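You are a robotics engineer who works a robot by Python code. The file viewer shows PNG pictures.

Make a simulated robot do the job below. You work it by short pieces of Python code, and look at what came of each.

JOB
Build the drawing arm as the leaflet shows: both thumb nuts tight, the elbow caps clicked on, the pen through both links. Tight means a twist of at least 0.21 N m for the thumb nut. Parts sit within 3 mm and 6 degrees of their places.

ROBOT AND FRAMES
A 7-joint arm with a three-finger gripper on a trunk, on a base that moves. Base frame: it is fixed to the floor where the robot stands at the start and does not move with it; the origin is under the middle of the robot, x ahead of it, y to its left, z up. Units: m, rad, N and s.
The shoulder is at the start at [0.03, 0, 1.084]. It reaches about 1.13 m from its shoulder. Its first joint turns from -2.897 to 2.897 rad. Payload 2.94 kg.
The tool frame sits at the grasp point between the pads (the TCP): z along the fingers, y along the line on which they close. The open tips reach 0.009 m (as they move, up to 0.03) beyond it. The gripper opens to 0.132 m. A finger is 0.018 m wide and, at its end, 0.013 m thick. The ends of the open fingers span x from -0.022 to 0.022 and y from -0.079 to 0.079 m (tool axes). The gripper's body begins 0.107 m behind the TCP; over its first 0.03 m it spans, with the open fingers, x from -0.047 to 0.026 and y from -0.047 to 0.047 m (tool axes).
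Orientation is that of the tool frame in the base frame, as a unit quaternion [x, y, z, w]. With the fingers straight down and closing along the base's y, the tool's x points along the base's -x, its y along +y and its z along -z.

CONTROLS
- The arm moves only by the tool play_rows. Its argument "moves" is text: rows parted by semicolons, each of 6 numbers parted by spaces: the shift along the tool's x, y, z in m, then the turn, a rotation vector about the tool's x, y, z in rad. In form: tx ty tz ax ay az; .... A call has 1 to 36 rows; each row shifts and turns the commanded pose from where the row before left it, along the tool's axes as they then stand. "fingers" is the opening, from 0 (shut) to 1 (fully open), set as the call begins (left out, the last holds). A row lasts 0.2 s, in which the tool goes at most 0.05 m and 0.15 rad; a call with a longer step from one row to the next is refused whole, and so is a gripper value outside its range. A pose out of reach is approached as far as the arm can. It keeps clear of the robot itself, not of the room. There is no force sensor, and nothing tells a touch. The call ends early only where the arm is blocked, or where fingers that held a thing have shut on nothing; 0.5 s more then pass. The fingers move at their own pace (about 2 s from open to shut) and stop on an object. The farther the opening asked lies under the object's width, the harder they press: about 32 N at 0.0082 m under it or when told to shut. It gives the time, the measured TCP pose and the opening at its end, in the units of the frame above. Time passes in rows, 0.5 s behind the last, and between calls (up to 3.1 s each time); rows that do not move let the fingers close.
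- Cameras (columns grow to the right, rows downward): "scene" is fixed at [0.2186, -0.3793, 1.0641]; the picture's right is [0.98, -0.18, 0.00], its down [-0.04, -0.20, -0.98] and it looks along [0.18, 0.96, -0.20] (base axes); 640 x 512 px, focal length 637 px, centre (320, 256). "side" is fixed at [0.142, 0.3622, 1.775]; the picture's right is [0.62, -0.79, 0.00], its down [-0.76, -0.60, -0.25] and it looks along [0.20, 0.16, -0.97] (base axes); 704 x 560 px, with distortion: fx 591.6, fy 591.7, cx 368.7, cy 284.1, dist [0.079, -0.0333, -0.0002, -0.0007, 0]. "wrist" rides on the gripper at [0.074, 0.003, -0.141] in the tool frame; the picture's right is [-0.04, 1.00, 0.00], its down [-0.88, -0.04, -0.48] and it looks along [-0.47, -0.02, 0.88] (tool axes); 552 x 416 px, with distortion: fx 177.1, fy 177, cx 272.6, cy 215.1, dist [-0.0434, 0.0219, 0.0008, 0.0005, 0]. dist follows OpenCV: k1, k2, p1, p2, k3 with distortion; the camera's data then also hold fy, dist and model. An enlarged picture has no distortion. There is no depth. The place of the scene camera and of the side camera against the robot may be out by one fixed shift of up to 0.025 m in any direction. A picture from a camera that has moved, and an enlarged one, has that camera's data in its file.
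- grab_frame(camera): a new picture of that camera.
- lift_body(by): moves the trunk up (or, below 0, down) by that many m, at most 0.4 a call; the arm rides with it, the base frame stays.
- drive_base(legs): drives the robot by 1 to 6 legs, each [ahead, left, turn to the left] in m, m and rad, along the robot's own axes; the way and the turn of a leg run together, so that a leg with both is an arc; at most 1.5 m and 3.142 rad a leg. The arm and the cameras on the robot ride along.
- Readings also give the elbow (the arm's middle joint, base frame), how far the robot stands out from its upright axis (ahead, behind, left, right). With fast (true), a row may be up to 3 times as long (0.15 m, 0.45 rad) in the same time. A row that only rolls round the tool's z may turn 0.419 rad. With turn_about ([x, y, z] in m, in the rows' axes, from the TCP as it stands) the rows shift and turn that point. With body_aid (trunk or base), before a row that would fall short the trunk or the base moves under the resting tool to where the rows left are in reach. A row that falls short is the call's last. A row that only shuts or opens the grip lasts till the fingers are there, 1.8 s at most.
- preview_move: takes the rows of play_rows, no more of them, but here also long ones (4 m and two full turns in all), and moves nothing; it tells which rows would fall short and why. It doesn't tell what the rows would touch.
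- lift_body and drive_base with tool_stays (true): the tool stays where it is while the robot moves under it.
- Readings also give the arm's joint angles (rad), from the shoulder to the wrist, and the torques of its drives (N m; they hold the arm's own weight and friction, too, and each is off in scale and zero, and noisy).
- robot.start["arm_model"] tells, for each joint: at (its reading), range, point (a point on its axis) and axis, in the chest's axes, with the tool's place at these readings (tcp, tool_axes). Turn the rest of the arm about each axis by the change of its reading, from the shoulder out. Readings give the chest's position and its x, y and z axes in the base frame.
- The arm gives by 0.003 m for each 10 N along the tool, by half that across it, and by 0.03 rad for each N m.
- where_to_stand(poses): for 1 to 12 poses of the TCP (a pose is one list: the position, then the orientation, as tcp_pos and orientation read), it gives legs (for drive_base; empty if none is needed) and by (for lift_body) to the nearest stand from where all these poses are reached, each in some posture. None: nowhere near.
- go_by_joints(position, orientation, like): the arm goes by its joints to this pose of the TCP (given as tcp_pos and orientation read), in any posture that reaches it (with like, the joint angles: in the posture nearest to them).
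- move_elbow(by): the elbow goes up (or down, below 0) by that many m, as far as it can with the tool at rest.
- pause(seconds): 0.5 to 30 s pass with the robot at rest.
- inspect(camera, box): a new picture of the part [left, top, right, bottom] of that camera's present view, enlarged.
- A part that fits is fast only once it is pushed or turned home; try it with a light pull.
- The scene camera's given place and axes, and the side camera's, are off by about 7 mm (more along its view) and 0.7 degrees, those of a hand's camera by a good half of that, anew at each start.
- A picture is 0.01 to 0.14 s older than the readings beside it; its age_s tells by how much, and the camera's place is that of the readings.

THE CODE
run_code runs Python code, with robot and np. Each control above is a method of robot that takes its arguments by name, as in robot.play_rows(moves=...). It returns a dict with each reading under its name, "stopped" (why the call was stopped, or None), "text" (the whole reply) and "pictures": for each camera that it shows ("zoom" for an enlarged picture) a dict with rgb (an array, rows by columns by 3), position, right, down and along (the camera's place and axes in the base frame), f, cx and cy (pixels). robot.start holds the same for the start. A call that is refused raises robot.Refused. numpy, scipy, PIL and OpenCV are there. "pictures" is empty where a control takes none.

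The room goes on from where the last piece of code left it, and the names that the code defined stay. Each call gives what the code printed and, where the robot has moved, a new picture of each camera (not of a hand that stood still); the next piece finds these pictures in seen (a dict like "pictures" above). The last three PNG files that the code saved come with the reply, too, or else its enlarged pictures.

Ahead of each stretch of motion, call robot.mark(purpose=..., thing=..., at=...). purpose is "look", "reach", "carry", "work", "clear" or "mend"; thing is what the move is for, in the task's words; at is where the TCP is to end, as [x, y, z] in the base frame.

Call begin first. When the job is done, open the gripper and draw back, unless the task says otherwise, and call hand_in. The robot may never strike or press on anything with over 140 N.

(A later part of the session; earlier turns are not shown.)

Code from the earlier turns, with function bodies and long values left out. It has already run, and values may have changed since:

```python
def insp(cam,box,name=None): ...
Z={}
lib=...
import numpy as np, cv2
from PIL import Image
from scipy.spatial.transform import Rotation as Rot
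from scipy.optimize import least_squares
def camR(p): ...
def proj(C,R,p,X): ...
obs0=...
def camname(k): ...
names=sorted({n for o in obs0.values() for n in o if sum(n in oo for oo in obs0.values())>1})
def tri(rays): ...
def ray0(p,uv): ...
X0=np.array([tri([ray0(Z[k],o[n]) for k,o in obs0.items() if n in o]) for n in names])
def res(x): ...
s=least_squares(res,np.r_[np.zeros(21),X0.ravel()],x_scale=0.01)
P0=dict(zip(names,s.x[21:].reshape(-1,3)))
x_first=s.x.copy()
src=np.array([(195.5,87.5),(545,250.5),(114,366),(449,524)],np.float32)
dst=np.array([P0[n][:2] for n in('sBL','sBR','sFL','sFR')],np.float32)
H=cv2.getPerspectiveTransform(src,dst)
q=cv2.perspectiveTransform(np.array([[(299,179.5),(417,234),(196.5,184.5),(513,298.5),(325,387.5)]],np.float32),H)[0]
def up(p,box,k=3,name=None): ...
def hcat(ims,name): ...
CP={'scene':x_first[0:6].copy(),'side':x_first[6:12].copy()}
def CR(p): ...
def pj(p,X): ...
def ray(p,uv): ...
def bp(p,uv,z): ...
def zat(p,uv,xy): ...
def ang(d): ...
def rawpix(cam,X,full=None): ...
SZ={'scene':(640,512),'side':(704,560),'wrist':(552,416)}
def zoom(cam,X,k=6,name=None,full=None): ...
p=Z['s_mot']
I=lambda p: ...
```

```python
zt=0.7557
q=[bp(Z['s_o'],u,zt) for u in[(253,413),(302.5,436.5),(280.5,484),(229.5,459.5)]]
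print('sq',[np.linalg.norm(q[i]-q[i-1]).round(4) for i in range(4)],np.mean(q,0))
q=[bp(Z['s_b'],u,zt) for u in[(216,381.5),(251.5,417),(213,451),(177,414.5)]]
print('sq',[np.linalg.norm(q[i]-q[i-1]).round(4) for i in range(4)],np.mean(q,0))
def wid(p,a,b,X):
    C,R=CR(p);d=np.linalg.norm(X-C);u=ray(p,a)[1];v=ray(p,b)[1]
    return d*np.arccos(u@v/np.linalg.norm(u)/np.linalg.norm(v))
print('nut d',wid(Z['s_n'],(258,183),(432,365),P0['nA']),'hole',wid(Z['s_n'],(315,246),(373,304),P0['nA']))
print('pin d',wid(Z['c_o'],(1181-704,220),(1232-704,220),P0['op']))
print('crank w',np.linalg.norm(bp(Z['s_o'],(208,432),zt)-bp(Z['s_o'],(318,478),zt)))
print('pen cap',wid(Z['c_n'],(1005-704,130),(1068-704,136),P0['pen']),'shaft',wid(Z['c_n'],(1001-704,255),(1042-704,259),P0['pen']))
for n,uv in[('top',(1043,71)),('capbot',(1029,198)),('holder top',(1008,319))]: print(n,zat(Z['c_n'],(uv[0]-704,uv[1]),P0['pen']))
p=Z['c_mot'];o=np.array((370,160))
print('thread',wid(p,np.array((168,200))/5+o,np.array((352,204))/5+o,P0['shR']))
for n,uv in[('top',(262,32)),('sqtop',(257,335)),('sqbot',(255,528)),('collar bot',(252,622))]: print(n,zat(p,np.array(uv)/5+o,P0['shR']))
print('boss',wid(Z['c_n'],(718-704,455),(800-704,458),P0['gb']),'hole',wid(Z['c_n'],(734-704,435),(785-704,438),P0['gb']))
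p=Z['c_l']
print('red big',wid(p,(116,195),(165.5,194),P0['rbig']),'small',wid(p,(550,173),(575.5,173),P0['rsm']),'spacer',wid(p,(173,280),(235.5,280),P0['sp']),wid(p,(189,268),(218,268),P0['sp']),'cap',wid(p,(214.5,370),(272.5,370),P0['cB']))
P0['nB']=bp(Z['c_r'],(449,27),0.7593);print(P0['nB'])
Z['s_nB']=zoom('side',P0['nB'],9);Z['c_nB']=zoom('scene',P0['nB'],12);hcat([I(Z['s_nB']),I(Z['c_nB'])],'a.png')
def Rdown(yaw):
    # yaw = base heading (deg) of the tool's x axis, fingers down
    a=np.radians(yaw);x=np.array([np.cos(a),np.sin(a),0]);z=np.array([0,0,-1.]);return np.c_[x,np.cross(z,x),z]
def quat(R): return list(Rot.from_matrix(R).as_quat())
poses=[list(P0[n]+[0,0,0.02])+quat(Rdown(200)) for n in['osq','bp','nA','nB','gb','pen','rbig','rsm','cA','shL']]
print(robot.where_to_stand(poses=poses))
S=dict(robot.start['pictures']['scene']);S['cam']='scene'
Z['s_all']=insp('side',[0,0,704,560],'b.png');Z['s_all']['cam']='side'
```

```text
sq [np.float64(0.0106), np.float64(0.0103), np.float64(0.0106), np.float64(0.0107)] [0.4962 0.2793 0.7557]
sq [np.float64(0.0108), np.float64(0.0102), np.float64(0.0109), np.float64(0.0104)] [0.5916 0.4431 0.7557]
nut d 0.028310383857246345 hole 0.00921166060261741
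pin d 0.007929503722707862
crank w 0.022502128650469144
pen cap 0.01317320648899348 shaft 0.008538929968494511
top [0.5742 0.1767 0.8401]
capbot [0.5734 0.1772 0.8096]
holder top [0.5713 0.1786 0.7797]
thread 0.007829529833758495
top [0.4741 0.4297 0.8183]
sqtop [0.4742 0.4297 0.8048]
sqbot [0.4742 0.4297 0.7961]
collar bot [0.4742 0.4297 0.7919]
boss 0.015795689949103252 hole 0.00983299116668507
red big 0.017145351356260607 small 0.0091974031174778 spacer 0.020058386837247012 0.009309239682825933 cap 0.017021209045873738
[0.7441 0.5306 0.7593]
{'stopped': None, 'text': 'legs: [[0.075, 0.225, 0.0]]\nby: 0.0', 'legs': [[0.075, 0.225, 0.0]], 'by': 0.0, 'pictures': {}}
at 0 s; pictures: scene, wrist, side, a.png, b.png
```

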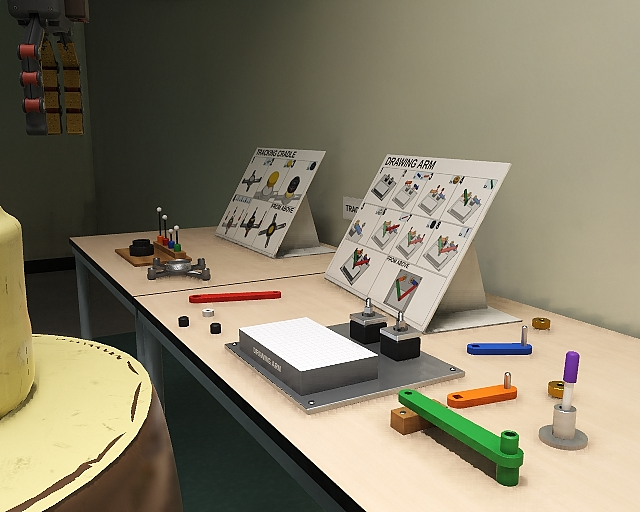

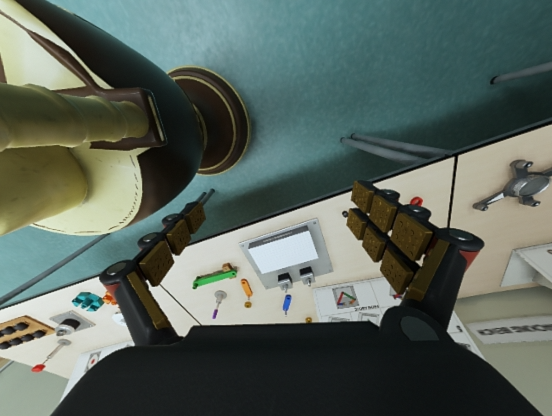

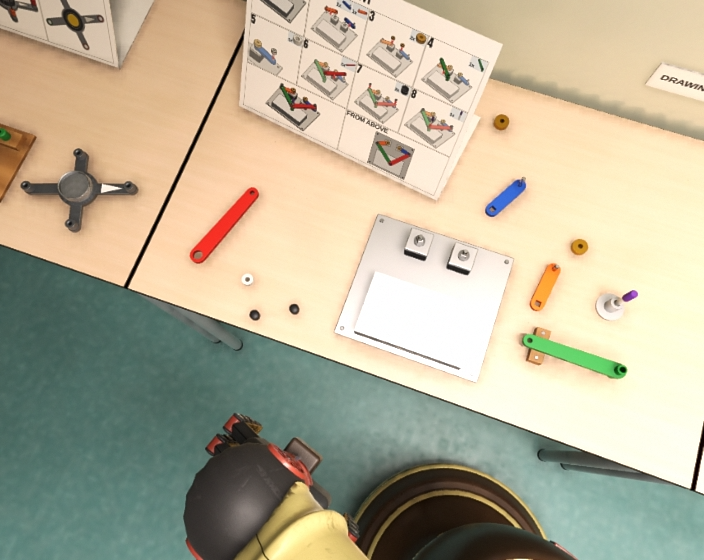

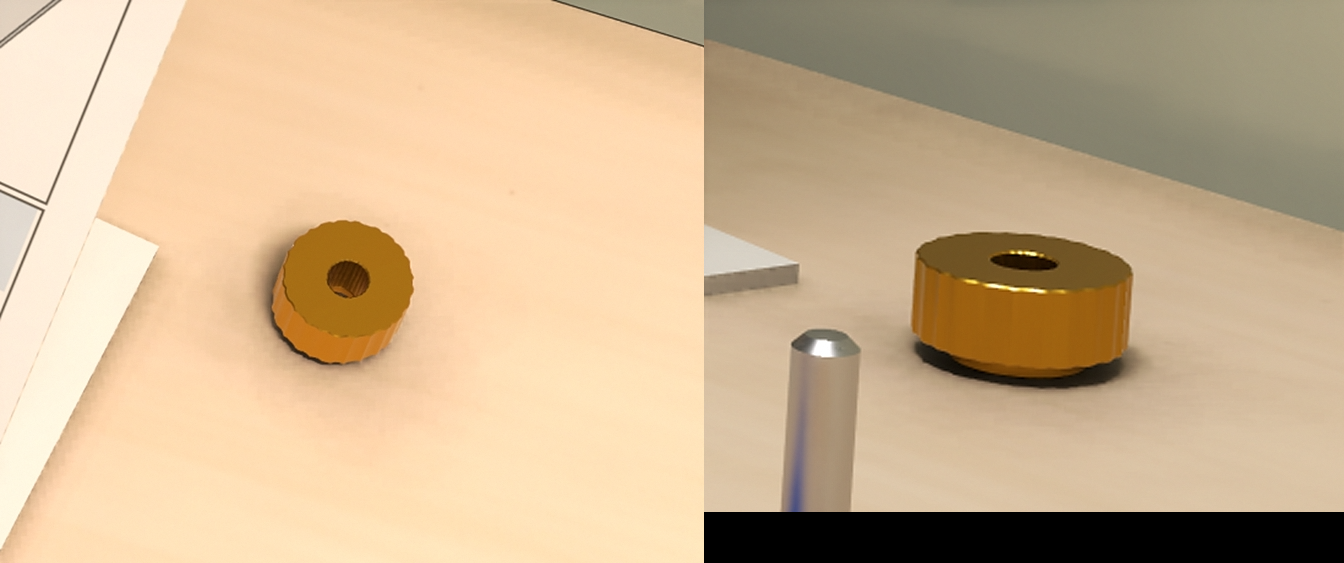

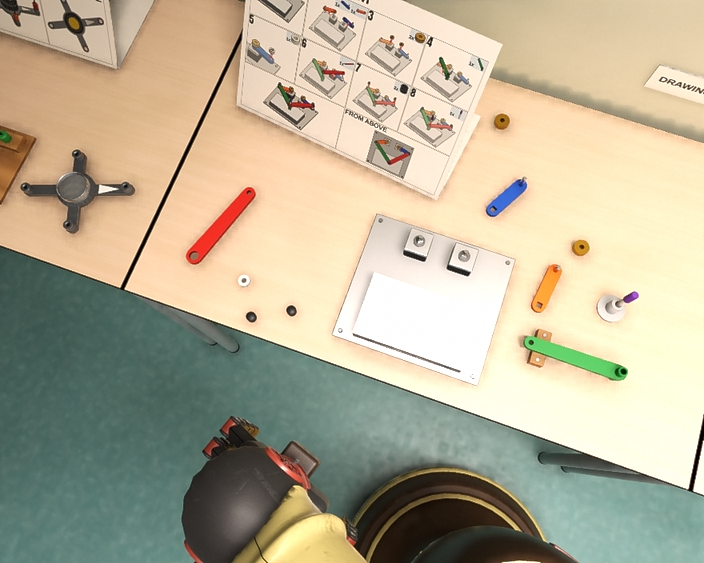

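```python
for n,a,b in[('TR',(511,163),(502,44)),('BR',(424,333),(438,198)),('BL',(324,278),(237,104))]:
    print(n,tri([ray(S,a),ray(Z['s_all'],b)]))
print('edge',bp(Z['s_all'],(124,289),0.746),bp(Z['s_all'],(698,492),0.746))
P0['nB']=tri([ray(Z['s_nB'],(348.5,279)),ray(Z['c_nB'],(1024.5-704,261))]);print(P0['nB'])
for uv in[(1024,261),(1021,338),(1020,358)]:print(zat(Z['c_nB'],(uv[0]-704,uv[1]),P0['nB']))
# robot body top rim
for z in(0.8,0.85,0.9):print(z,[np.linalg.norm(bp(S,u,z)[:2]).round(3) for u in[(35,335),(120,352),(152,395),(100,470),(25,510)]])
AM=robot.start['arm_model']
def fk(q):
    R=np.array(AM['tool_axes']).T;t=np.array(AM['tcp'])
    for i in range(6,-1,-1):
        a=np.array(AM['axis'][i]);Q=Rot.from_rotvec(a/np.linalg.norm(a)*(q[i]-AM['at'][i])).as_matrix();p=np.array(AM['point'][i])
        t=p+Q@(t-p);R=Q@R
    return t,R
print(fk(robot.start['joint angles']))
r=robot.grab_frame(camera='wrist');print(r['text'],{k:v for k,v in r['pictures']['wrist'].items() if k!='rgb'})
for n in['nB','rbig','bp']:
  for d in(0,0.03,0.06,0.09,0.12):
    v=P0[n]-[0.03,0,0];v[2]=0;v/=np.linalg.norm(v)
    print(n,d,robot.where_to_stand(poses=[list(P0[n]-d*v+[0,0,0.02])+quat(Rdown(200))])['text'].replace('\n',' '))
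# finger tips in the scene camera
Z['c_g2']=insp('scene',[10,70,110,150],'a.png');Z['c_g2']['cam']='scene'
Z['s_g']=insp('side',[170,400,370,560],'b.png');Z['s_g']['cam']='side'
```

```text
TR [0.6933 0.5619 1.0101]
BR [0.5483 0.5348 0.7489]
BL [0.4672 0.9487 0.7469]
edge [0.0738 0.8644 0.746 ] [ 0.4029 -0.0951  0.746 ]
[0.745  0.5318 0.7585]
[0.7451 0.5318 0.7586]
[0.7453 0.5317 0.7477]
[0.7453 0.5316 0.7448]
0.8 [np.float64(0.479), np.float64(0.403), np.float64(0.292), np.float64(0.163), np.float64(0.099)]
0.85 [np.float64(0.317), np.float64(0.273), np.float64(0.209), np.float64(0.141), np.float64(0.107)]
0.9 [np.float64(0.169), np.float64(0.175), np.float64(0.176), np.float64(0.176), np.float64(0.169)]
(array([ 0.0505,  0.3978, -0.0196]), array([[-1.    , -0.0001,  0.0007],
       [-0.0001,  1.    ,  0.0046],
       [-0.0007,  0.0046, -1.    ]]))
taken {'position': array([-0.025 ,  0.4077,  1.2022]), 'right': array([0.0421, 0.9991, 0.0002]), 'down': array([ 0.8787, -0.0372,  0.476 ]), 'along': array([ 0.4756, -0.0199, -0.8795]), 'f': 177.1, 'cx': 272.6, 'cy': 215.1, 'fy': 177.0, 'dist': array([-0.0434,  0.0219,  0.0008,  0.0005,  0.    ]), 'model': 'radial', 'age_s': 0.047}
nB 0 legs: [[0.075, 0.225, 0.0]] by: 0.0
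nB 0.03 legs: [[0.075, 0.225, 0.0]] by: 0.0
nB 0.06 legs: [[0.075, 0.15, 0.0]] by: 0.0
nB 0.09 legs: [[0.075, 0.075, 0.0]] by: 0.0
nB 0.12 legs: [[0.075, 0.075, 0.0]] by: 0.0
rbig 0 legs: [[0.0, 0.15, 0.0]] by: 0.0
rbig 0.03 legs: [[0.0, 0.15, 0.0]] by: 0.0
rbig 0.06 legs: [[0.0, 0.075, 0.0]] by: 0.0
rbig 0.09 legs: [[0.0, 0.075, 0.0]] by: 0.0
rbig 0.12 legs: [] by: 0.0
bp 0 legs: [[0.075, 0.075, 0.0]] by: 0.0
bp 0.03 legs: [[0.075, 0.0, 0.0]] by: 0.0
bp 0.06 legs: [[0.075, 0.0, 0.0]] by: 0.0
bp 0.09 legs: [] by: 0.0
bp 0.12 legs: [] by: 0.0
at 0 s; pictures: scene, wrist, side, a.png, b.png
```

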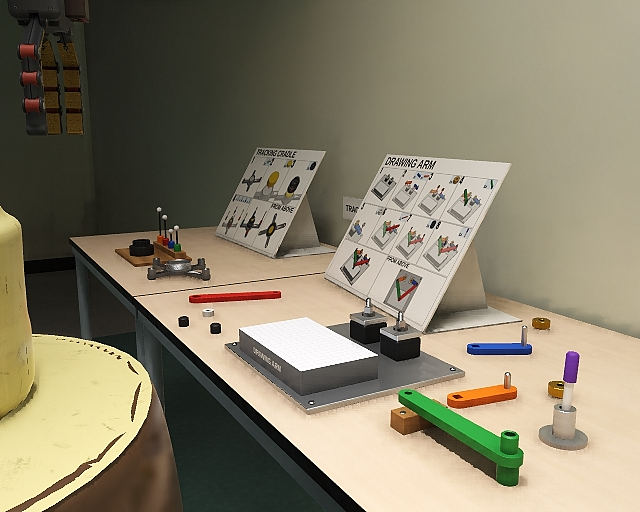

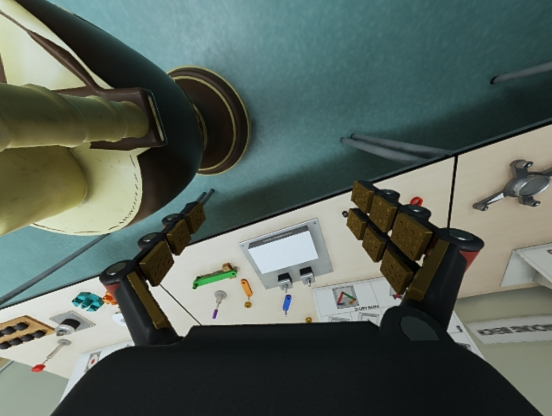

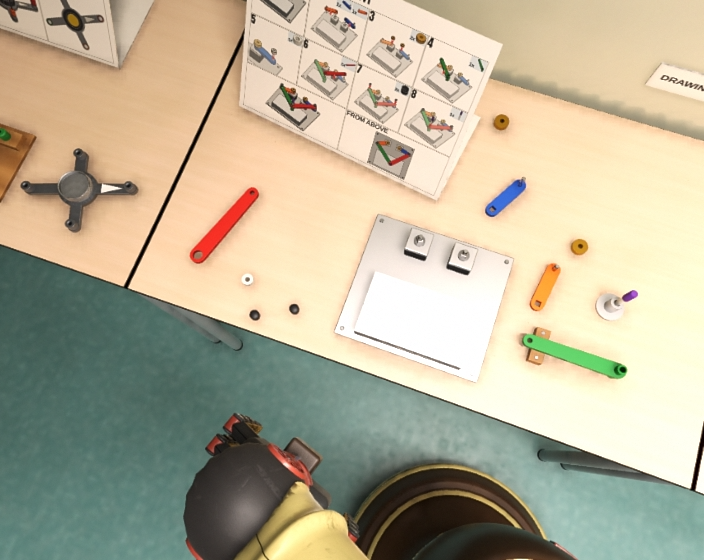

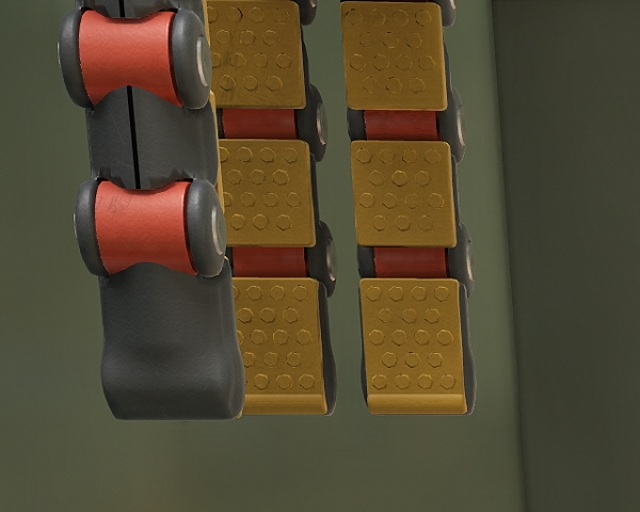

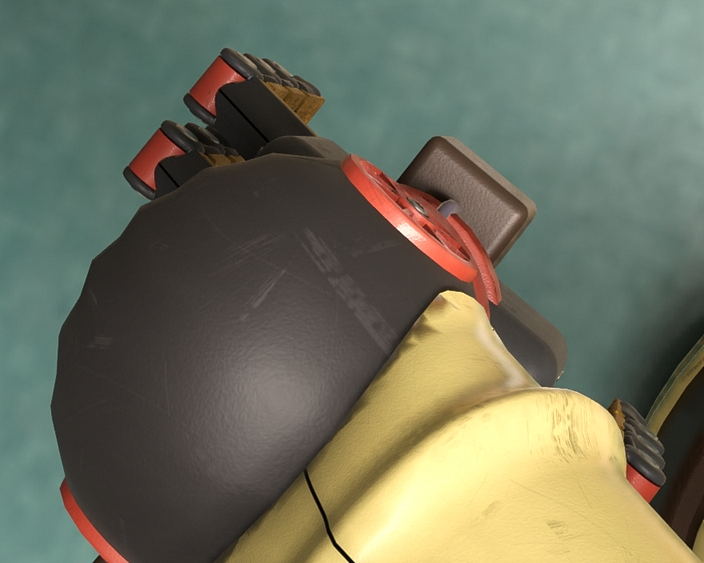

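```python
cmdP=np.array(robot.start['tcp_pos']);cmdR=Rot.from_quat(robot.start['orientation']).as_matrix()
def rows_from(P,R,poses):
    out=[]
    for p,r in poses:
        out.append(np.r_[R.T@(p-P),Rot.from_matrix(R.T@r).as_rotvec()]);P,R=p,r
    return out
def txt(rows): return '; '.join(' '.join('%.6f'%v for v in r) for r in rows)
poses=[(np.array([0.03,0,0.78])+d*np.array([0.1,0.995,0]),Rdown(180)) for d in np.arange(0.6,0.92,0.02)]
print(robot.preview_move(moves=txt(rows_from(cmdP,cmdR,poses)))['text'])
poses=[(np.array([0.03,0,0.78])+d*np.array([0.1,0.995,0]),Rdown(180)) for d in np.arange(0.5,0.2,-0.02)]
print(robot.preview_move(moves=txt(rows_from(cmdP,cmdR,poses)))['text'])
p=Z['c_g2']
for y,uvs in[(0.4043+0.066,[(366,414),(468,414),(326,415),(361,280),(458,280)]),(0.4043-0.072,[(112,418),(238,418)])]:
    for uv in uvs:
        C,d=ray(p,uv);print(uv,C+d*(y-C[1])/d[1])
W0=dict(robot.start['pictures']['wrist']);CP['wrist']=np.zeros(6)
Z['w0_all']=insp('wrist',[0,0,330,250],'a.png');Z['w0_all']['cam']='wrist'
im=Z['w0_all']['rgb'].copy()
t=np.linspace(0,2*np.pi,200)
for r_,c in[(0.18,(255,0,0)),(0.2,(0,255,0)),(0.22,(0,0,255))]:
    for u in pj(Z['w0_all'],np.c_[r_*np.cos(t),r_*np.sin(t),0*t+0.73]): cv2.circle(im,(int(u[0]),int(u[1])),1,c,-1)
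Image.fromarray(im).save('a.png')
```

```text
would fall short: row 1, 2, 3, 4, 5, 6, 7, 8, 9, 10, 11, 12, 13, 14, 15, 16, 17 (row 1: the arm would meet the robot's body; short by 0.281 m and 0.0 rad; no clear posture reaches the last pose from here; it does with the base 0.0 m ahead and 0.3 to the left; with body_aid the robot looks for a place from which the rows are in reach)
would fall short: row 1, 2, 3, 4, 14, 15 (row 1: the arm would meet the robot's body; short by 0.198 m and 0.0 rad; no clear posture reaches the last pose from here; it does with the base -0.1 m ahead and 0.0 to the left; with body_aid the robot looks for a place from which the rows are in reach)
(366, 414) [0.0504 0.4703 1.0588]
(468, 414) [0.0693 0.4703 1.0587]
(326, 415) [0.0431 0.4703 1.0587]
(361, 280) [0.0515 0.4703 1.0842]
(458, 280) [0.0693 0.4703 1.0842]
(112, 418) [0.0378 0.3323 1.059 ]
(238, 418) [0.0569 0.3323 1.0589]
at 0 s; pictures: scene, wrist, side, a.png
```

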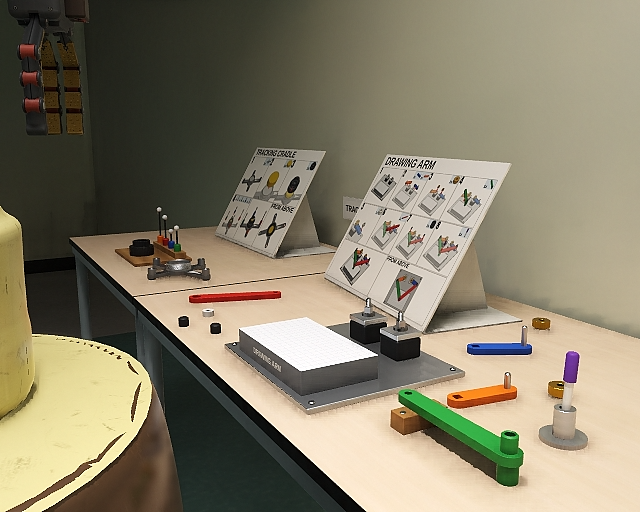

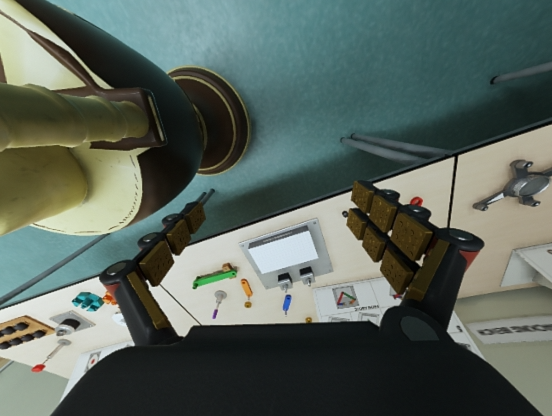

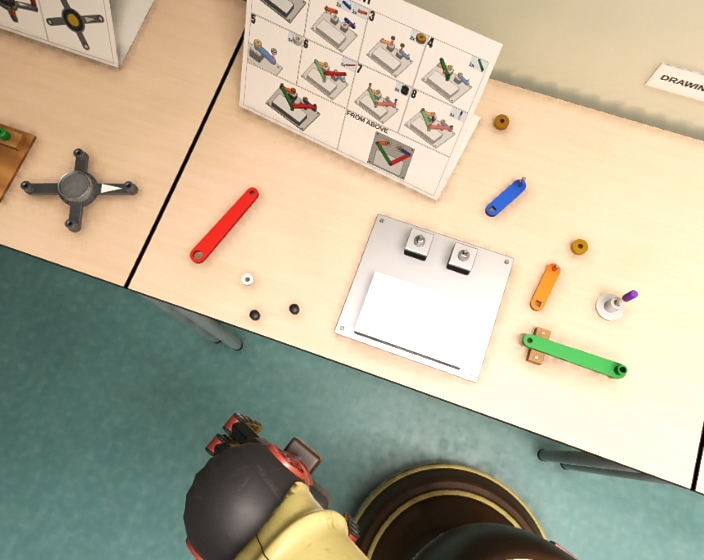

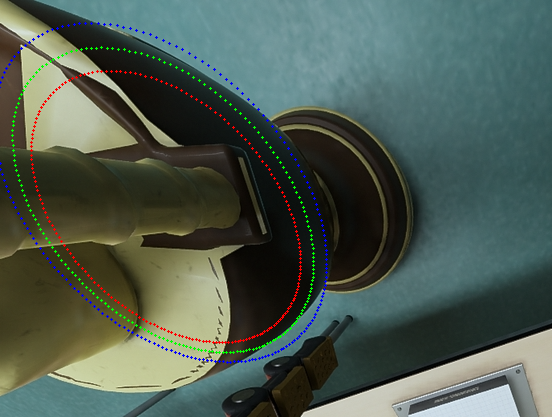

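```python
for az in(0,20,40,50,60,70,75):
    v=np.array([np.cos(np.radians(az)),np.sin(np.radians(az)),0])
    poses=[(np.array([0.03,0,1.05])+0.45*v,Rdown(180+az/2))]+[(np.array([0.03,0,0.77])+d*v,Rdown(180+az/2)) for d in np.arange(0.36,0.92,0.02)]
    print(az,robot.preview_move(moves=txt(rows_from(cmdP,cmdR,poses)))['text'][:230])
print(dict(enumerate(np.arange(0.36,0.92,0.02).round(2).tolist(),2)))
```

```text
0 would fall short: row 28, 29, 30 (row 28: the arm is stretched; short by 0.016 m and 0.0 rad; no clear posture reaches the last pose from here; it does with the base 0.2 m ahead and 0.0 to the left; it does with the tool turned by
20 would fall short: row 28, 29, 30 (row 28: the arm is stretched; short by 0.015 m and 0.0 rad; no clear posture reaches the last pose from here; it does with the base 0.2 m ahead and 0.0 to the left; it does with the tool turned by
40 would fall short: row 28, 29, 30 (row 28: the arm is stretched; short by 0.014 m and 0.0 rad; no clear posture reaches the last pose from here; it does with the base 0.2 m ahead and 0.0 to the left; it does with the tool turned by
50 would fall short: row 28, 29, 30 (row 28: the arm is stretched; short by 0.014 m and 0.0 rad; no clear posture reaches the last pose from here; it does with the base 0.141 m ahead and 0.141 to the left; it does with the tool turne
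60 would fall short: row 28, 29, 30 (row 28: the arm is stretched; short by 0.012 m and 0.0 rad; no clear posture reaches the last pose from here; it does with the base 0.141 m ahead and 0.141 to the left; it does with the tool turne
70 would fall short: row 28, 29, 30 (row 28: the arm is stretched; short by 0.013 m and 0.0 rad; no clear posture reaches the last pose from here; it does with the base 0.141 m ahead and 0.141 to the left; it does with the tool turne
75 would fall short: row 28, 29, 30 (row 28: the arm is stretched; short by 0.014 m and 0.0 rad; no clear posture reaches the last pose from here; it does with the base 0.0 m ahead and 0.2 to the left; it does with the tool turned by
{2: 0.36, 3: 0.38, 4: 0.4, 5: 0.42, 6: 0.44, 7: 0.46, 8: 0.48, 9: 0.5, 10: 0.52, 11: 0.54, 12: 0.56, 13: 0.58, 14: 0.6, 15: 0.62, 16: 0.64, 17: 0.66, 18: 0.68, 19: 0.7, 20: 0.72, 21: 0.74, 22: 0.76, 23: 0.78, 24: 0.8, 25: 0.82, 26: 0.84, 27: 0.86, 28: 0.88, 29: 0.9, 30: 0.92}
at 0 s; pictures: scene, wrist, side
```

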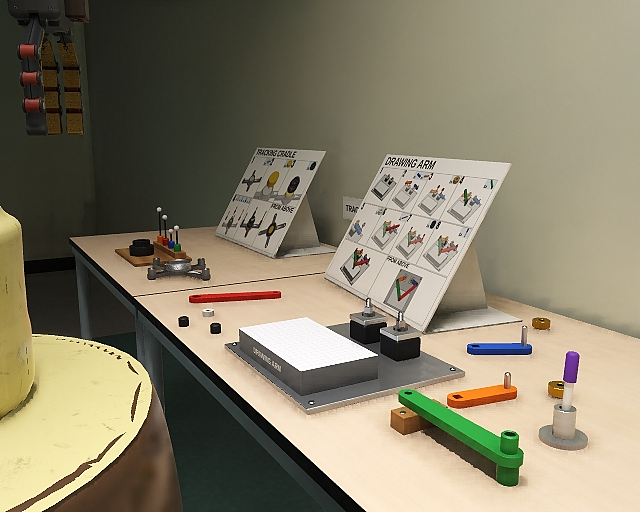

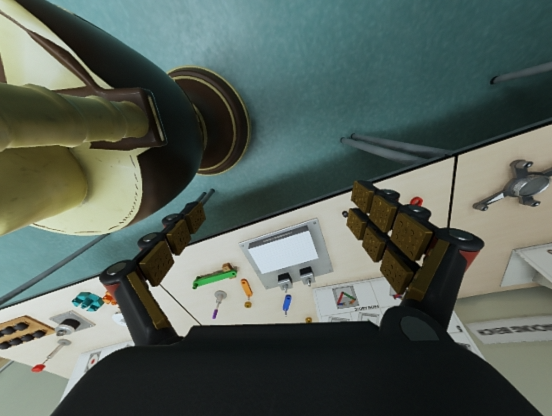

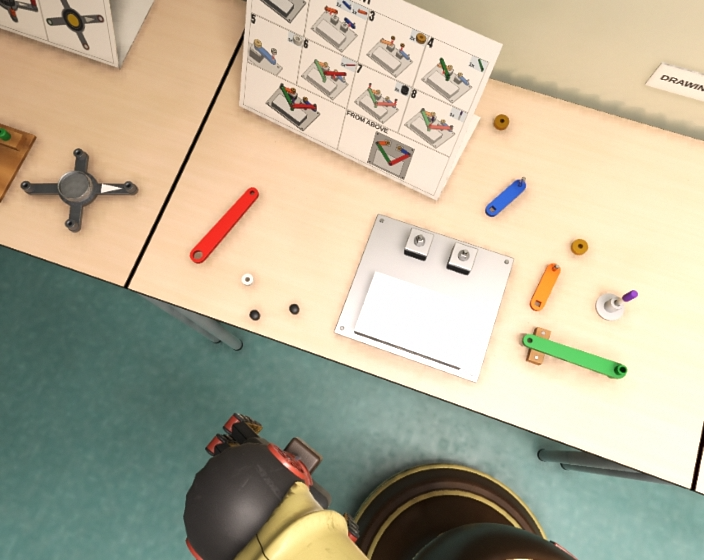

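```python
LOG=[]
def log(r,tag=''):
    global last
    last=r
    LOG.append(dict(tag=tag,cmdP=cmdP.copy(),cmdR=cmdR.copy(),**{k:v for k,v in r.items() if k not in('pictures','text')},wcam={k:v for k,v in r['pictures'].get('wrist',{}).items() if k!='rgb'}))
    Rm=Rot.from_quat(r['orientation']).as_matrix()
    print(tag,'t',r['t'],'stopped',r['stopped'],'| cmd',cmdP,'meas-cmd mm',((np.array(r['tcp_pos'])-cmdP)*1e3).round(1),'rot mrad',(Rot.from_matrix(Rm@cmdR.T).as_rotvec()*1e3).round(1),'w',r['gripper_width'])
    print('   q',r['joint angles'],'tau',r['joint torques'],'trunk',r['trunk travel left (down, up)'][0])
def play(poses,fingers=None,tag='',**kw):
    global cmdP,cmdR
    rows=rows_from(cmdP,cmdR,poses)
    if fingers is not None: kw['fingers']=float(fingers)
    r=robot.play_rows(moves=txt(rows),**kw)
    cmdP,cmdR=poses[-1][0].copy(),poses[-1][1].copy()
    log(r,tag)
    if r['stopped'] or 'short' in r['text']: print(r['text'])
    return r
from scipy.interpolate import BSpline
def path(ctrl,R1=None,dyaw=None,v=0.042,w=0.135,n=None,rot=(0,1),P=None,R=None):
    # smooth B-spline through the control polygon, eased; the hand turns on the way
    P=cmdP if P is None else P;R=cmdR if R is None else R
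    c=np.array([P]+[np.array(x,float) for x in ctrl]);k=min(2,len(c)-1)
    sp=BSpline(np.r_[[0]*k,np.linspace(0,1,len(c)-k+1),[1]*k],c,k);u=np.linspace(0,1,600);X=sp(u)
    s=np.r_[0,np.cumsum(np.linalg.norm(np.diff(X,axis=0),axis=1))]+u*1e-9;L=s[-1]
    R1=R if R1 is None else R1
    d0=(ang(R1[:,0])-ang(R[:,0])+180)%360-180
    dy=np.radians(d0 if dyaw is None else d0+360*round((dyaw-d0)/360))
    rest=Rot.from_matrix(R1@(Rot.from_rotvec([0,0,dy]).as_matrix()@R).T).as_rotvec()
    def prof(N):
        t=(np.arange(N)+.5)/N;a=min(0.5,2.0/N);vv=np.minimum(1,np.minimum(t/a,(1-t)/min(0.5,3.0/N)));return np.cumsum(vv)/vv.sum()
    for N in ([n] if n else range(2,37)):
        out=[]
        for f in prof(N):
            g=np.clip((f-rot[0])/(rot[1]-rot[0]),0,1)
            out.append((np.array([np.interp(f*L,s,X[:,j]) for j in range(3)]),Rot.from_rotvec(rest*g).as_matrix()@Rot.from_rotvec([0,0,dy*g]).as_matrix()@R))
        rr=np.array(rows_from(P,R,out))
        if np.linalg.norm(rr[:,:3],axis=1).max()<=v and np.linalg.norm(rr[:,3:],axis=1).max()<=w:break
    return out
def prev(poses): print(len(poses),robot.preview_move(moves=txt(rows_from(cmdP,cmdR,poses)))['text'])
oc=(P0['osq']+P0['op'])/2
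tgt=np.array([oc[0]+0.003,oc[1],0.83])
robot.mark(purpose='reach',thing='orange crank',at=tgt.tolist())
r=robot.drive_base(legs=[[0.025,0.14,0.2]]);print(r['text'])
cmdP=np.array(r['tcp_pos']);cmdR=Rdown(ang(Rot.from_quat(r['orientation']).as_matrix()[:,0]));log(r,'drive')
ps=path([[0.3,0.5,1.04],[tgt[0],tgt[1],0.97],tgt],Rdown(190.5));prev(ps)
if not r['stopped']:
    r=play(ps,fingers=0.036/0.132,tag='hover orange');print(r['text'])
```

```text
t: 1.8
tcp_pos: [-0.0205, 0.5495, 1.0595]
orientation: [-0.101, 0.995, -0.002, 0.0]
gripper_width: 0.1321
joint angles: [-1.518, -0.279, 0.497, 1.895, 0.0, 1.028, 1.518]
joint torques: [-0.24, -14.07, -17.82, -13.38, 0.13, 0.05, -0.17]
elbow: [0.0359, 0.1749, 1.5058]
trunk travel left (down, up): [-0.148, 0.392]
robot x, y, heading: [0.0093, 0.1423, 0.202]
stands out: [0.27, 0.292, 0.494, 0.27]
chest position: [0.0117, 0.1436, 1.083]
chest axes: [[0.9796, 0.2007, -0.0007], [-0.2007, 0.9796, -0.0037], [-0.0001, 0.0038, 1.0]]
drive t 1.8 stopped None | cmd [-0.0205  0.5495  1.0595] meas-cmd mm [0. 0. 0.] rot mrad [-4.  -0.4  0. ] w 0.1321
   q [-1.518, -0.279, 0.497, 1.895, 0.0, 1.028, 1.518] tau [-0.24, -14.07, -17.82, -13.38, 0.13, 0.05, -0.17] trunk -0.148
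20 every row is in reach
hover orange t 6.9 stopped None | cmd [0.5334 0.2856 0.83  ] meas-cmd mm [-0.8 -3.6  1.2] rot mrad [-2.4  3.8  4.9] w 0.0356
   q [-0.068, 0.18, 0.686, 1.669, -0.002, 0.607, 0.084] tau [-0.39, -24.17, -20.1, -9.79, 0.08, 0.19, -0.12] trunk -0.148
t: 6.9
tcp_pos: [0.5326, 0.282, 0.8312]
orientation: [-0.094, 0.996, -0.001, -0.002]
gripper_width: 0.0356
joint angles: [-0.068, 0.18, 0.686, 1.669, -0.002, 0.607, 0.084]
joint torques: [-0.39, -24.17, -20.1, -9.79, 0.08, 0.19, -0.12]
elbow: [0.2678, 0.2097, 1.4165]
joints allow a turn about the tool's z of: [2.793, -2.967]
trunk travel left (down, up): [-0.148, 0.392]
robot x, y, heading: [0.0094, 0.142, 0.202]
stands out: [0.595, 0.292, 0.308, 0.27]
chest position: [0.0144, 0.1418, 1.0832]
chest axes: [[0.9797, 0.2006, -0.0043], [-0.2006, 0.9797, -0.0012], [0.0039, 0.0021, 1.0]]
at 7 s; pictures: scene, wrist, side
```

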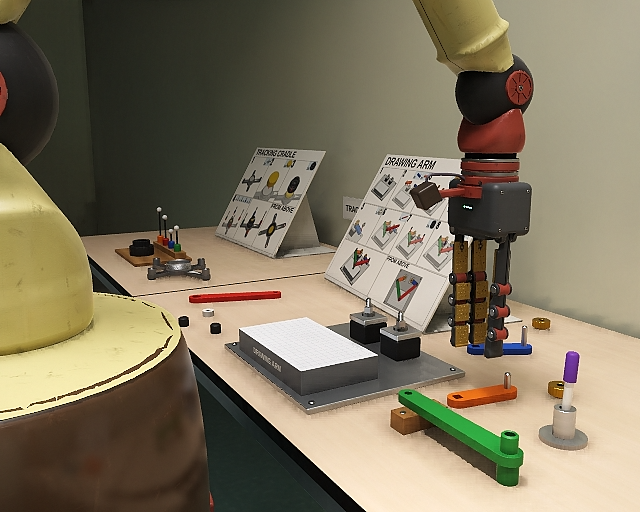

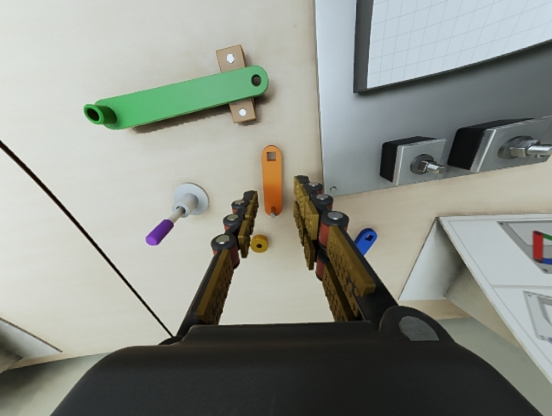

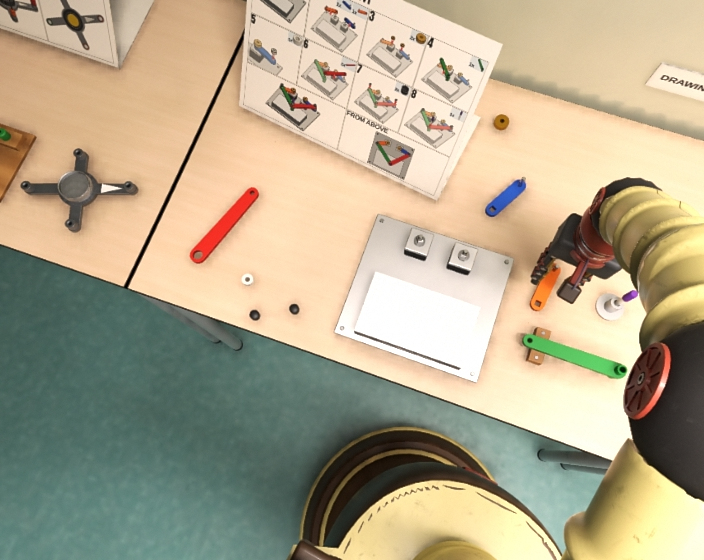

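```python
def shot(cam,box,key):
    p=insp(cam,[int(round(b)) for b in box]);p['cam']=cam if cam!='wrist' else 'w%d'%len(LOG);p['stop']=len(LOG)
    CP.setdefault(p['cam'],np.zeros(6));Z[key]=p;return I(p)
def wbox(u,v,k):
    w,h=552/k,416/k;l=min(max(u-w/2,0),552-w);t=min(max(v-h/2,0),416-h);return[l,t,l+w,t+h]
def cbox(u,v,k):
    w,h=640/k,512/k;l=min(max(u-w/2,0),640-w);t=min(max(v-h/2,0),512-h);return[l,t,l+w,t+h]
def grid(ims,name,cols=2):
    w=max(i.width for i in ims);h=max(i.height for i in ims);o=Image.new('RGB',(w*cols,h*((len(ims)+cols-1)//cols)))
    for j,i in enumerate(ims):o.paste(i,(w*(j%cols),h*(j//cols)))
    o.save(name);print(name,'tile',w,h)
grid([shot('wrist',wbox(280,183,4.5),'w2a'),shot('wrist',wbox(480,160,3.8),'w2b'),shot('wrist',wbox(305,80,4),'w2c'),shot('wrist',wbox(170,175,2.6),'w2d')],'a.png')
grid([shot('scene',cbox(478,335,6.4),'c2a'),shot('wrist',wbox(315,245,4),'w2e')],'b.png')
shot('scene',cbox(478,150,2.5),'c2b').save('c.png')
print({k:v for k,v in Z['w2a'].items() if k!='rgb'})
```

```text
a.png tile 552 417
b.png tile 640 512
{'position': array([0.4599, 0.2735, 0.9721]), 'right': array([-0.1443,  0.9895, -0.0022]), 'down': array([0.8719, 0.1282, 0.4726]), 'along': array([ 0.4679,  0.0664, -0.8813]), 'f': 791.0, 'cx': 242.4, 'cy': 354.3, 'age_s': 0.035, 'cam': 'w2', 'stop': 2}
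at 7 s; pictures: a.png, b.png, c.png
```

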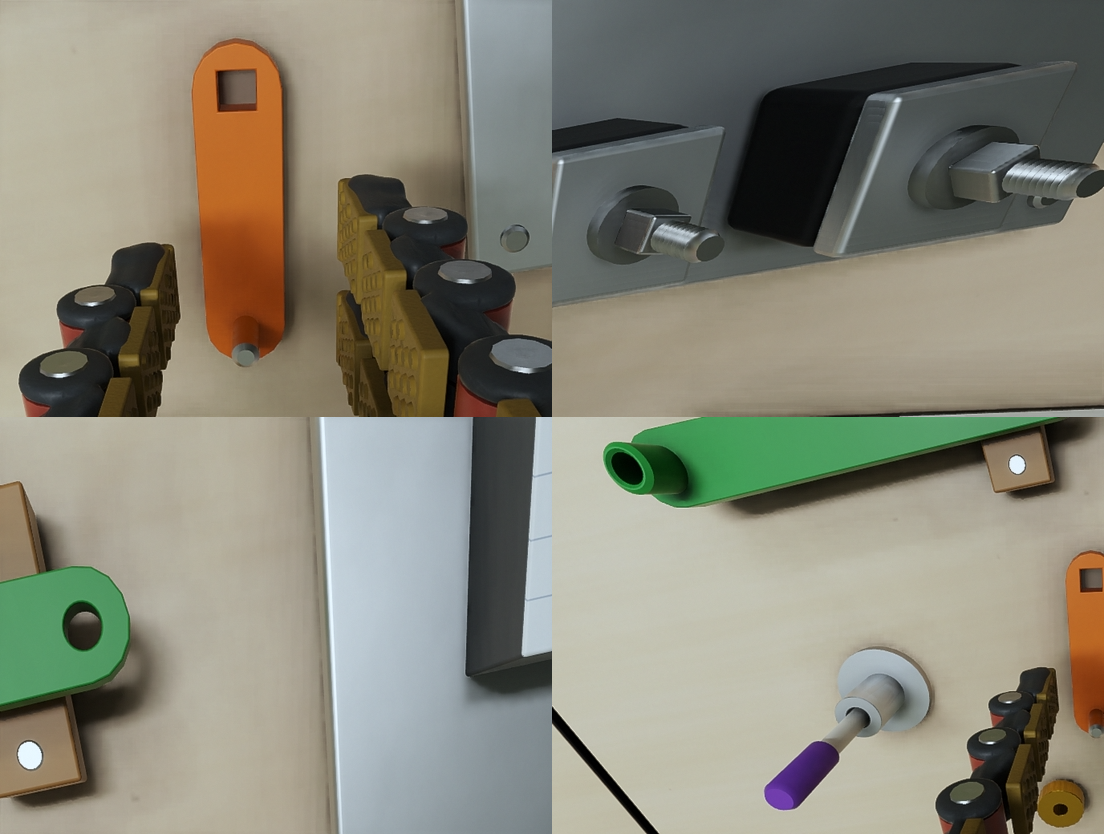

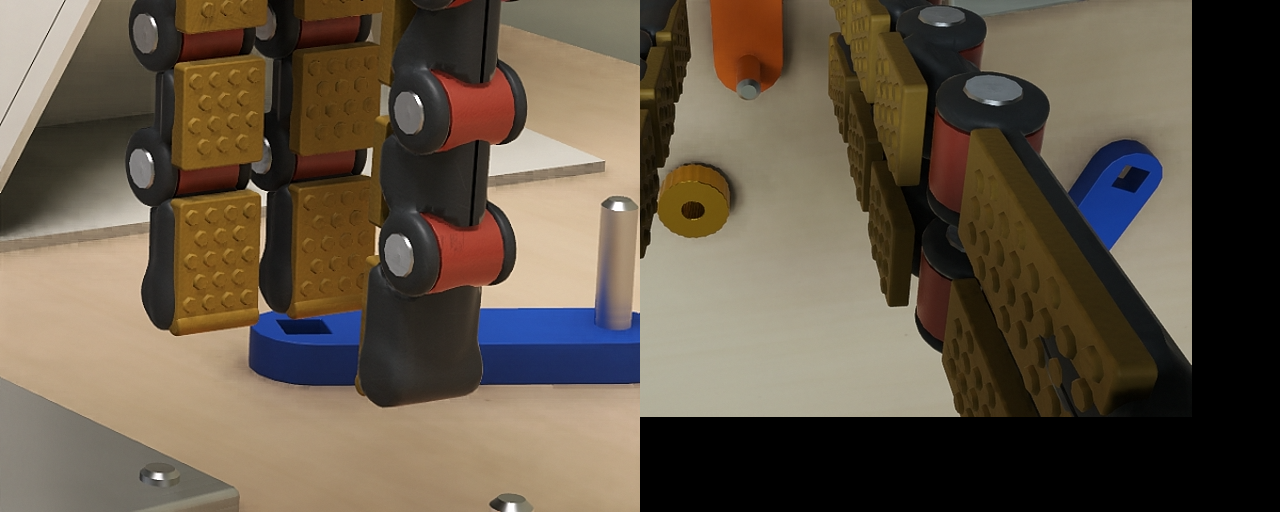

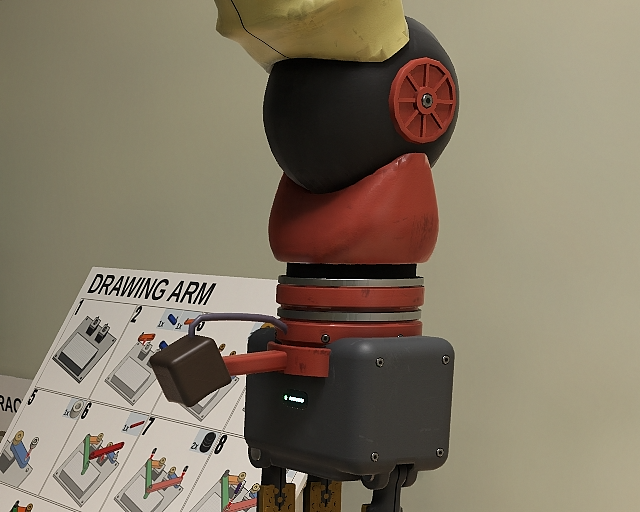

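```python
OBS={k:dict(o) for k,o in obs0.items()}
for k in Z:
    if k.startswith('w0'): Z[k]['cam']='w0'
CP['w0']=np.zeros(6)
def add(key,off=(0,0),**pts):
    OBS.setdefault(key,{}).update({n:(u-off[0],v-off[1]) for n,(u,v) in pts.items()})
add('s_o',osq=(266.4,448.2),op=(438.5,112.5));add('c_o',(704,0),osq=(834.5,347),op=(1207.5,168),sBR=(801,134))
add('s_b',bsq=(214.4,416),bp=(493.5,139.5));add('c_b',(704,0),bsq=(841,331),bp=(1208.5,182))
add('s_n',nA=(344,275));add('c_n',(704,0),pen=(1043,71),op=(750,160.5),gb=(760,435),nA=(988,216))
add('s_nB',nB=(348.5,279));add('c_nB',(704,0),nB=(1024.5,261),bp=(826,334))
add('s_mot',shL=(160+284/5,195+116/5),shR=(470+323/5,300+120/5));add('c_mot',shL=(165+252/5,75+41/5),shR=(370+262/5,160+33/5))
add('w2a',osq=(236.5,90.5),op=(245.5,355.5),sBR=(515.5,238),F1=(425,215),F2=(465,271.5),T1=(94,295),T2=(63.5,362.5),Ft=(341,180),Tt=(172,245))
add('w2b',(552,0),shR=(711,248),shL=(1091,185))
add('w2c',(0,417),gh=(82,626),pBR=(522.5,657))
add('w2d',(552,417),gb=(625,467),pen=(781,796),nA=(1060.5,810))
add('w2e',(640,0),nA=(693,210),bsq=(1130.5,179))
add('c2a',F1=(141,175),F2=(144.5,32),T1=(398,255),T2=(408,112.5),Ft=(174,334),Tt=(359,392),bp=(619.5,199.5),sBR=(160,467))
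PT=dict(P0)
SAMEZ=[['osq','bsq','rbig','rsm','sp'],['sBL','sBR','sFL','sFR'],['pBL','pBR','pFL','pFR'],['shL','shR'],['nA','nB']]
LENS=[('gh','gb',.15),('rbig','rsm',.15),('osq','op',.07),('bsq','bp',.07),('shL','shR',.08)]
def BA(verbose=True):
    names=sorted({n for o in OBS.values() for n in o if len({Z[k]['cam'] for k,oo in OBS.items() if n in oo})>1})
    cams=sorted({Z[k]['cam'] for k in OBS});nc=len(cams);ix={n:i for i,n in enumerate(names)}
    X0=np.array([PT[n] if n in PT else tri([ray(Z[k],o[n]) for k,o in OBS.items() if n in o]) for n in names])
    pre=[(k,Z[k],camR(Z[k]),cams.index(Z[k]['cam']),[n for n in o if n in ix]) for k,o in OBS.items()]
    pre=[(k,p,R,ci,ns,[ix[n] for n in ns],np.array([OBS[k][n] for n in ns])) for k,p,R,ci,ns in pre if ns]
    def res(x,rep=False):
        cp=x[:6*nc].reshape(-1,6);X=x[6*nc:].reshape(-1,3);Q=Rot.from_rotvec(cp[:,3:]).as_matrix();r=[]
        for k,p,R,ci,ns,ii,uv in pre:
            e=proj(p['position']+cp[ci,:3],R@Q[ci],p,X[ii])-uv;r.append(e.ravel()/0.6)
            if rep:
                for n,ee in zip(ns,e):
                    if np.abs(ee).max()>1.3:print('  res',k,n,ee.round(1))
        for c,v in zip(cams,cp): r.append(v/([.006]*3+[.01]*3) if c[0]=='w' else v/([.02]*3+[.015]*3))
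        for g in SAMEZ: z=X[[ix[n] for n in g],2];r.append((z-z.mean())/0.0001)
        for a,b,L in LENS: r.append([(np.linalg.norm((X[ix[a]]-X[ix[b]])[:2])-L)/0.0001])
        return np.concatenate(r)
    s=least_squares(res,np.r_[np.concatenate([CP[c] for c in cams]),X0.ravel()],x_scale=0.01,loss='soft_l1',f_scale=2)
    for i,c in enumerate(cams):CP[c]=s.x[6*i:6*i+6].copy()
    PT.update(zip(names,s.x[6*nc:].reshape(-1,3)))
    res(s.x,True);print('rms',np.std(s.fun))
    if verbose:
        for c in cams:print(c,CP[c])
BA()
for n in PT:print(n,PT[n])
Rm=Rot.from_quat(last['orientation']).as_matrix()
for n in['F1','F2','T1','T2','Ft','Tt']:print(n,cmdR.T@(PT[n]-last['tcp_pos']))
```

```text
res s_base shL [ 0.2 -1.4]
  res s_base shR [ 1.2 -1.7]
  res s_base pFR [ 1.3 -0.1]
  res c_base shR [-0.3 -2.1]
  res w0_r bsq [ 0.5 -1.5]
  res w2a sBR [0.2 1.7]
  res w2a Ft [ 0.6 -1.8]
  res w2d pen [-0.5  2.3]
  res c2a Ft [ 1.8 -0.2]
rms 0.8700966088806814
scene [-0.0063 -0.0021 -0.0022  0.0101  0.0046  0.0032]
side [-0.0091  0.0078 -0.0052 -0.0003  0.003  -0.0018]
w0 [ 0.0008 -0.0017 -0.0002 -0.0068 -0.0006 -0.0008]
w2 [ 0.0006  0.0012  0.0009 -0.0076 -0.0016 -0.0017]
bp [0.6644 0.43   0.7847]
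bsq [0.5954 0.4417 0.7552]
cA [0.1772 0.6525 0.7614]
cB [0.228  0.6056 0.761 ]
gb [0.4791 0.112  0.7922]
gh [0.431  0.2542 0.7755]
nA [0.6317 0.2781 0.7592]
op [0.5682 0.2906 0.7748]
osq [0.4995 0.2777 0.7553]
pBL [0.3624 0.5319 0.7852]
pBR [0.4238 0.3526 0.7853]
pFL [0.259  0.4962 0.7853]
pFR [0.32   0.3174 0.7852]
pen [0.577  0.1751 0.8403]
rbig [0.1976 0.8046 0.7553]
rsm [0.3476 0.8071 0.7553]
sBL [0.4525 0.587  0.7558]
sBR [0.5289 0.3637 0.7559]
sFL [0.2529 0.5191 0.7558]
sFR [0.3291 0.2958 0.7558]
shL [0.4517 0.5045 0.8178]
shR [0.4773 0.4287 0.8179]
sp [0.218  0.7058 0.7553]
nB [0.7491 0.5303 0.7592]
F1 [0.5017 0.3135 0.8351]
F2 [0.5012 0.3139 0.8627]
Ft [0.5047 0.3017 0.8076]
T1 [0.5257 0.2553 0.8366]
T2 [0.5259 0.2548 0.8627]
Tt [0.5254 0.2675 0.807 ]
F1 [ 0.0247  0.0366 -0.0039]
F2 [ 0.025   0.0371 -0.0315]
T1 [ 0.0117 -0.025  -0.0054]
T2 [ 0.0116 -0.0255 -0.0315]
Ft [0.0238 0.0244 0.0236]
Tt [ 0.0098 -0.0129  0.0242]
at 7 s; pictures: none, as the robot has not moved
```

```python
Cw,Rw=CR(Z['w2a'])
tipW=(PT['F1']+PT['T1']+PT['F2']+PT['T2'])/4-cmdR@[0.0175,0,0];tipW[2]=0.8070
G={'t':Rw.T@(tipW-Cw),'R':Rw.T@Rot.from_quat(last['orientation']).as_matrix()}
print(tipW,G)
def dirv(a): return np.array([np.cos(np.radians(a)),np.sin(np.radians(a)),0])
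ao=ang(PT['op']-PT['osq']);print(ao)
want=PT['osq']+0.03*dirv(ao);want[2]=0.7473
tgt=cmdP+want-tipW
robot.mark(purpose='reach',thing='orange crank',at=tgt.tolist())
r=play(path([tgt+[0,0,0.03],tgt],v=0.02),tag='down orange')
grid([shot('scene',cbox(478,385,6.4),'c3a'),shot('wrist',wbox(275,205,3.6),'w3a')],'a.png')
print(r['pictures']['wrist']['position']-LOG[-2]['wcam']['position'],cmdP-LOG[-2]['cmdP'])
```

```text
[0.5308 0.2876 0.807 ] {'t': array([ 0.0033, -0.0168,  0.1799]), 'R': array([[-0.0426,  0.9991,  0.0026],
       [-0.875 , -0.0361, -0.4828],
       [-0.4823, -0.0228,  0.8757]])}
10.615461804084665
down orange t 8.5 stopped None | cmd [0.5315 0.2813 0.7703] meas-cmd mm [ 2.7 -3.8  1.6] rot mrad [-2.4  3.8  4.9] w 0.0356
   q [-0.058, 0.269, 0.735, 1.634, -0.002, 0.504, 0.073] tau [-0.58, -26.21, -19.78, -8.27, 0.05, 0.07, -0.08] trunk -0.148
a.png tile 640 512
Traceback (most recent call last):
  File "code19", line 13, in <module>
    print(r['pictures']['wrist']['position']-LOG[-2]['wcam']['position'],cmdP-LOG[-2]['cmdP'])
          ~~~~~~~~~~~~~^^^^^^^^^
KeyError: 'wrist'
at 8 s; pictures: scene, wrist, side, a.png
```

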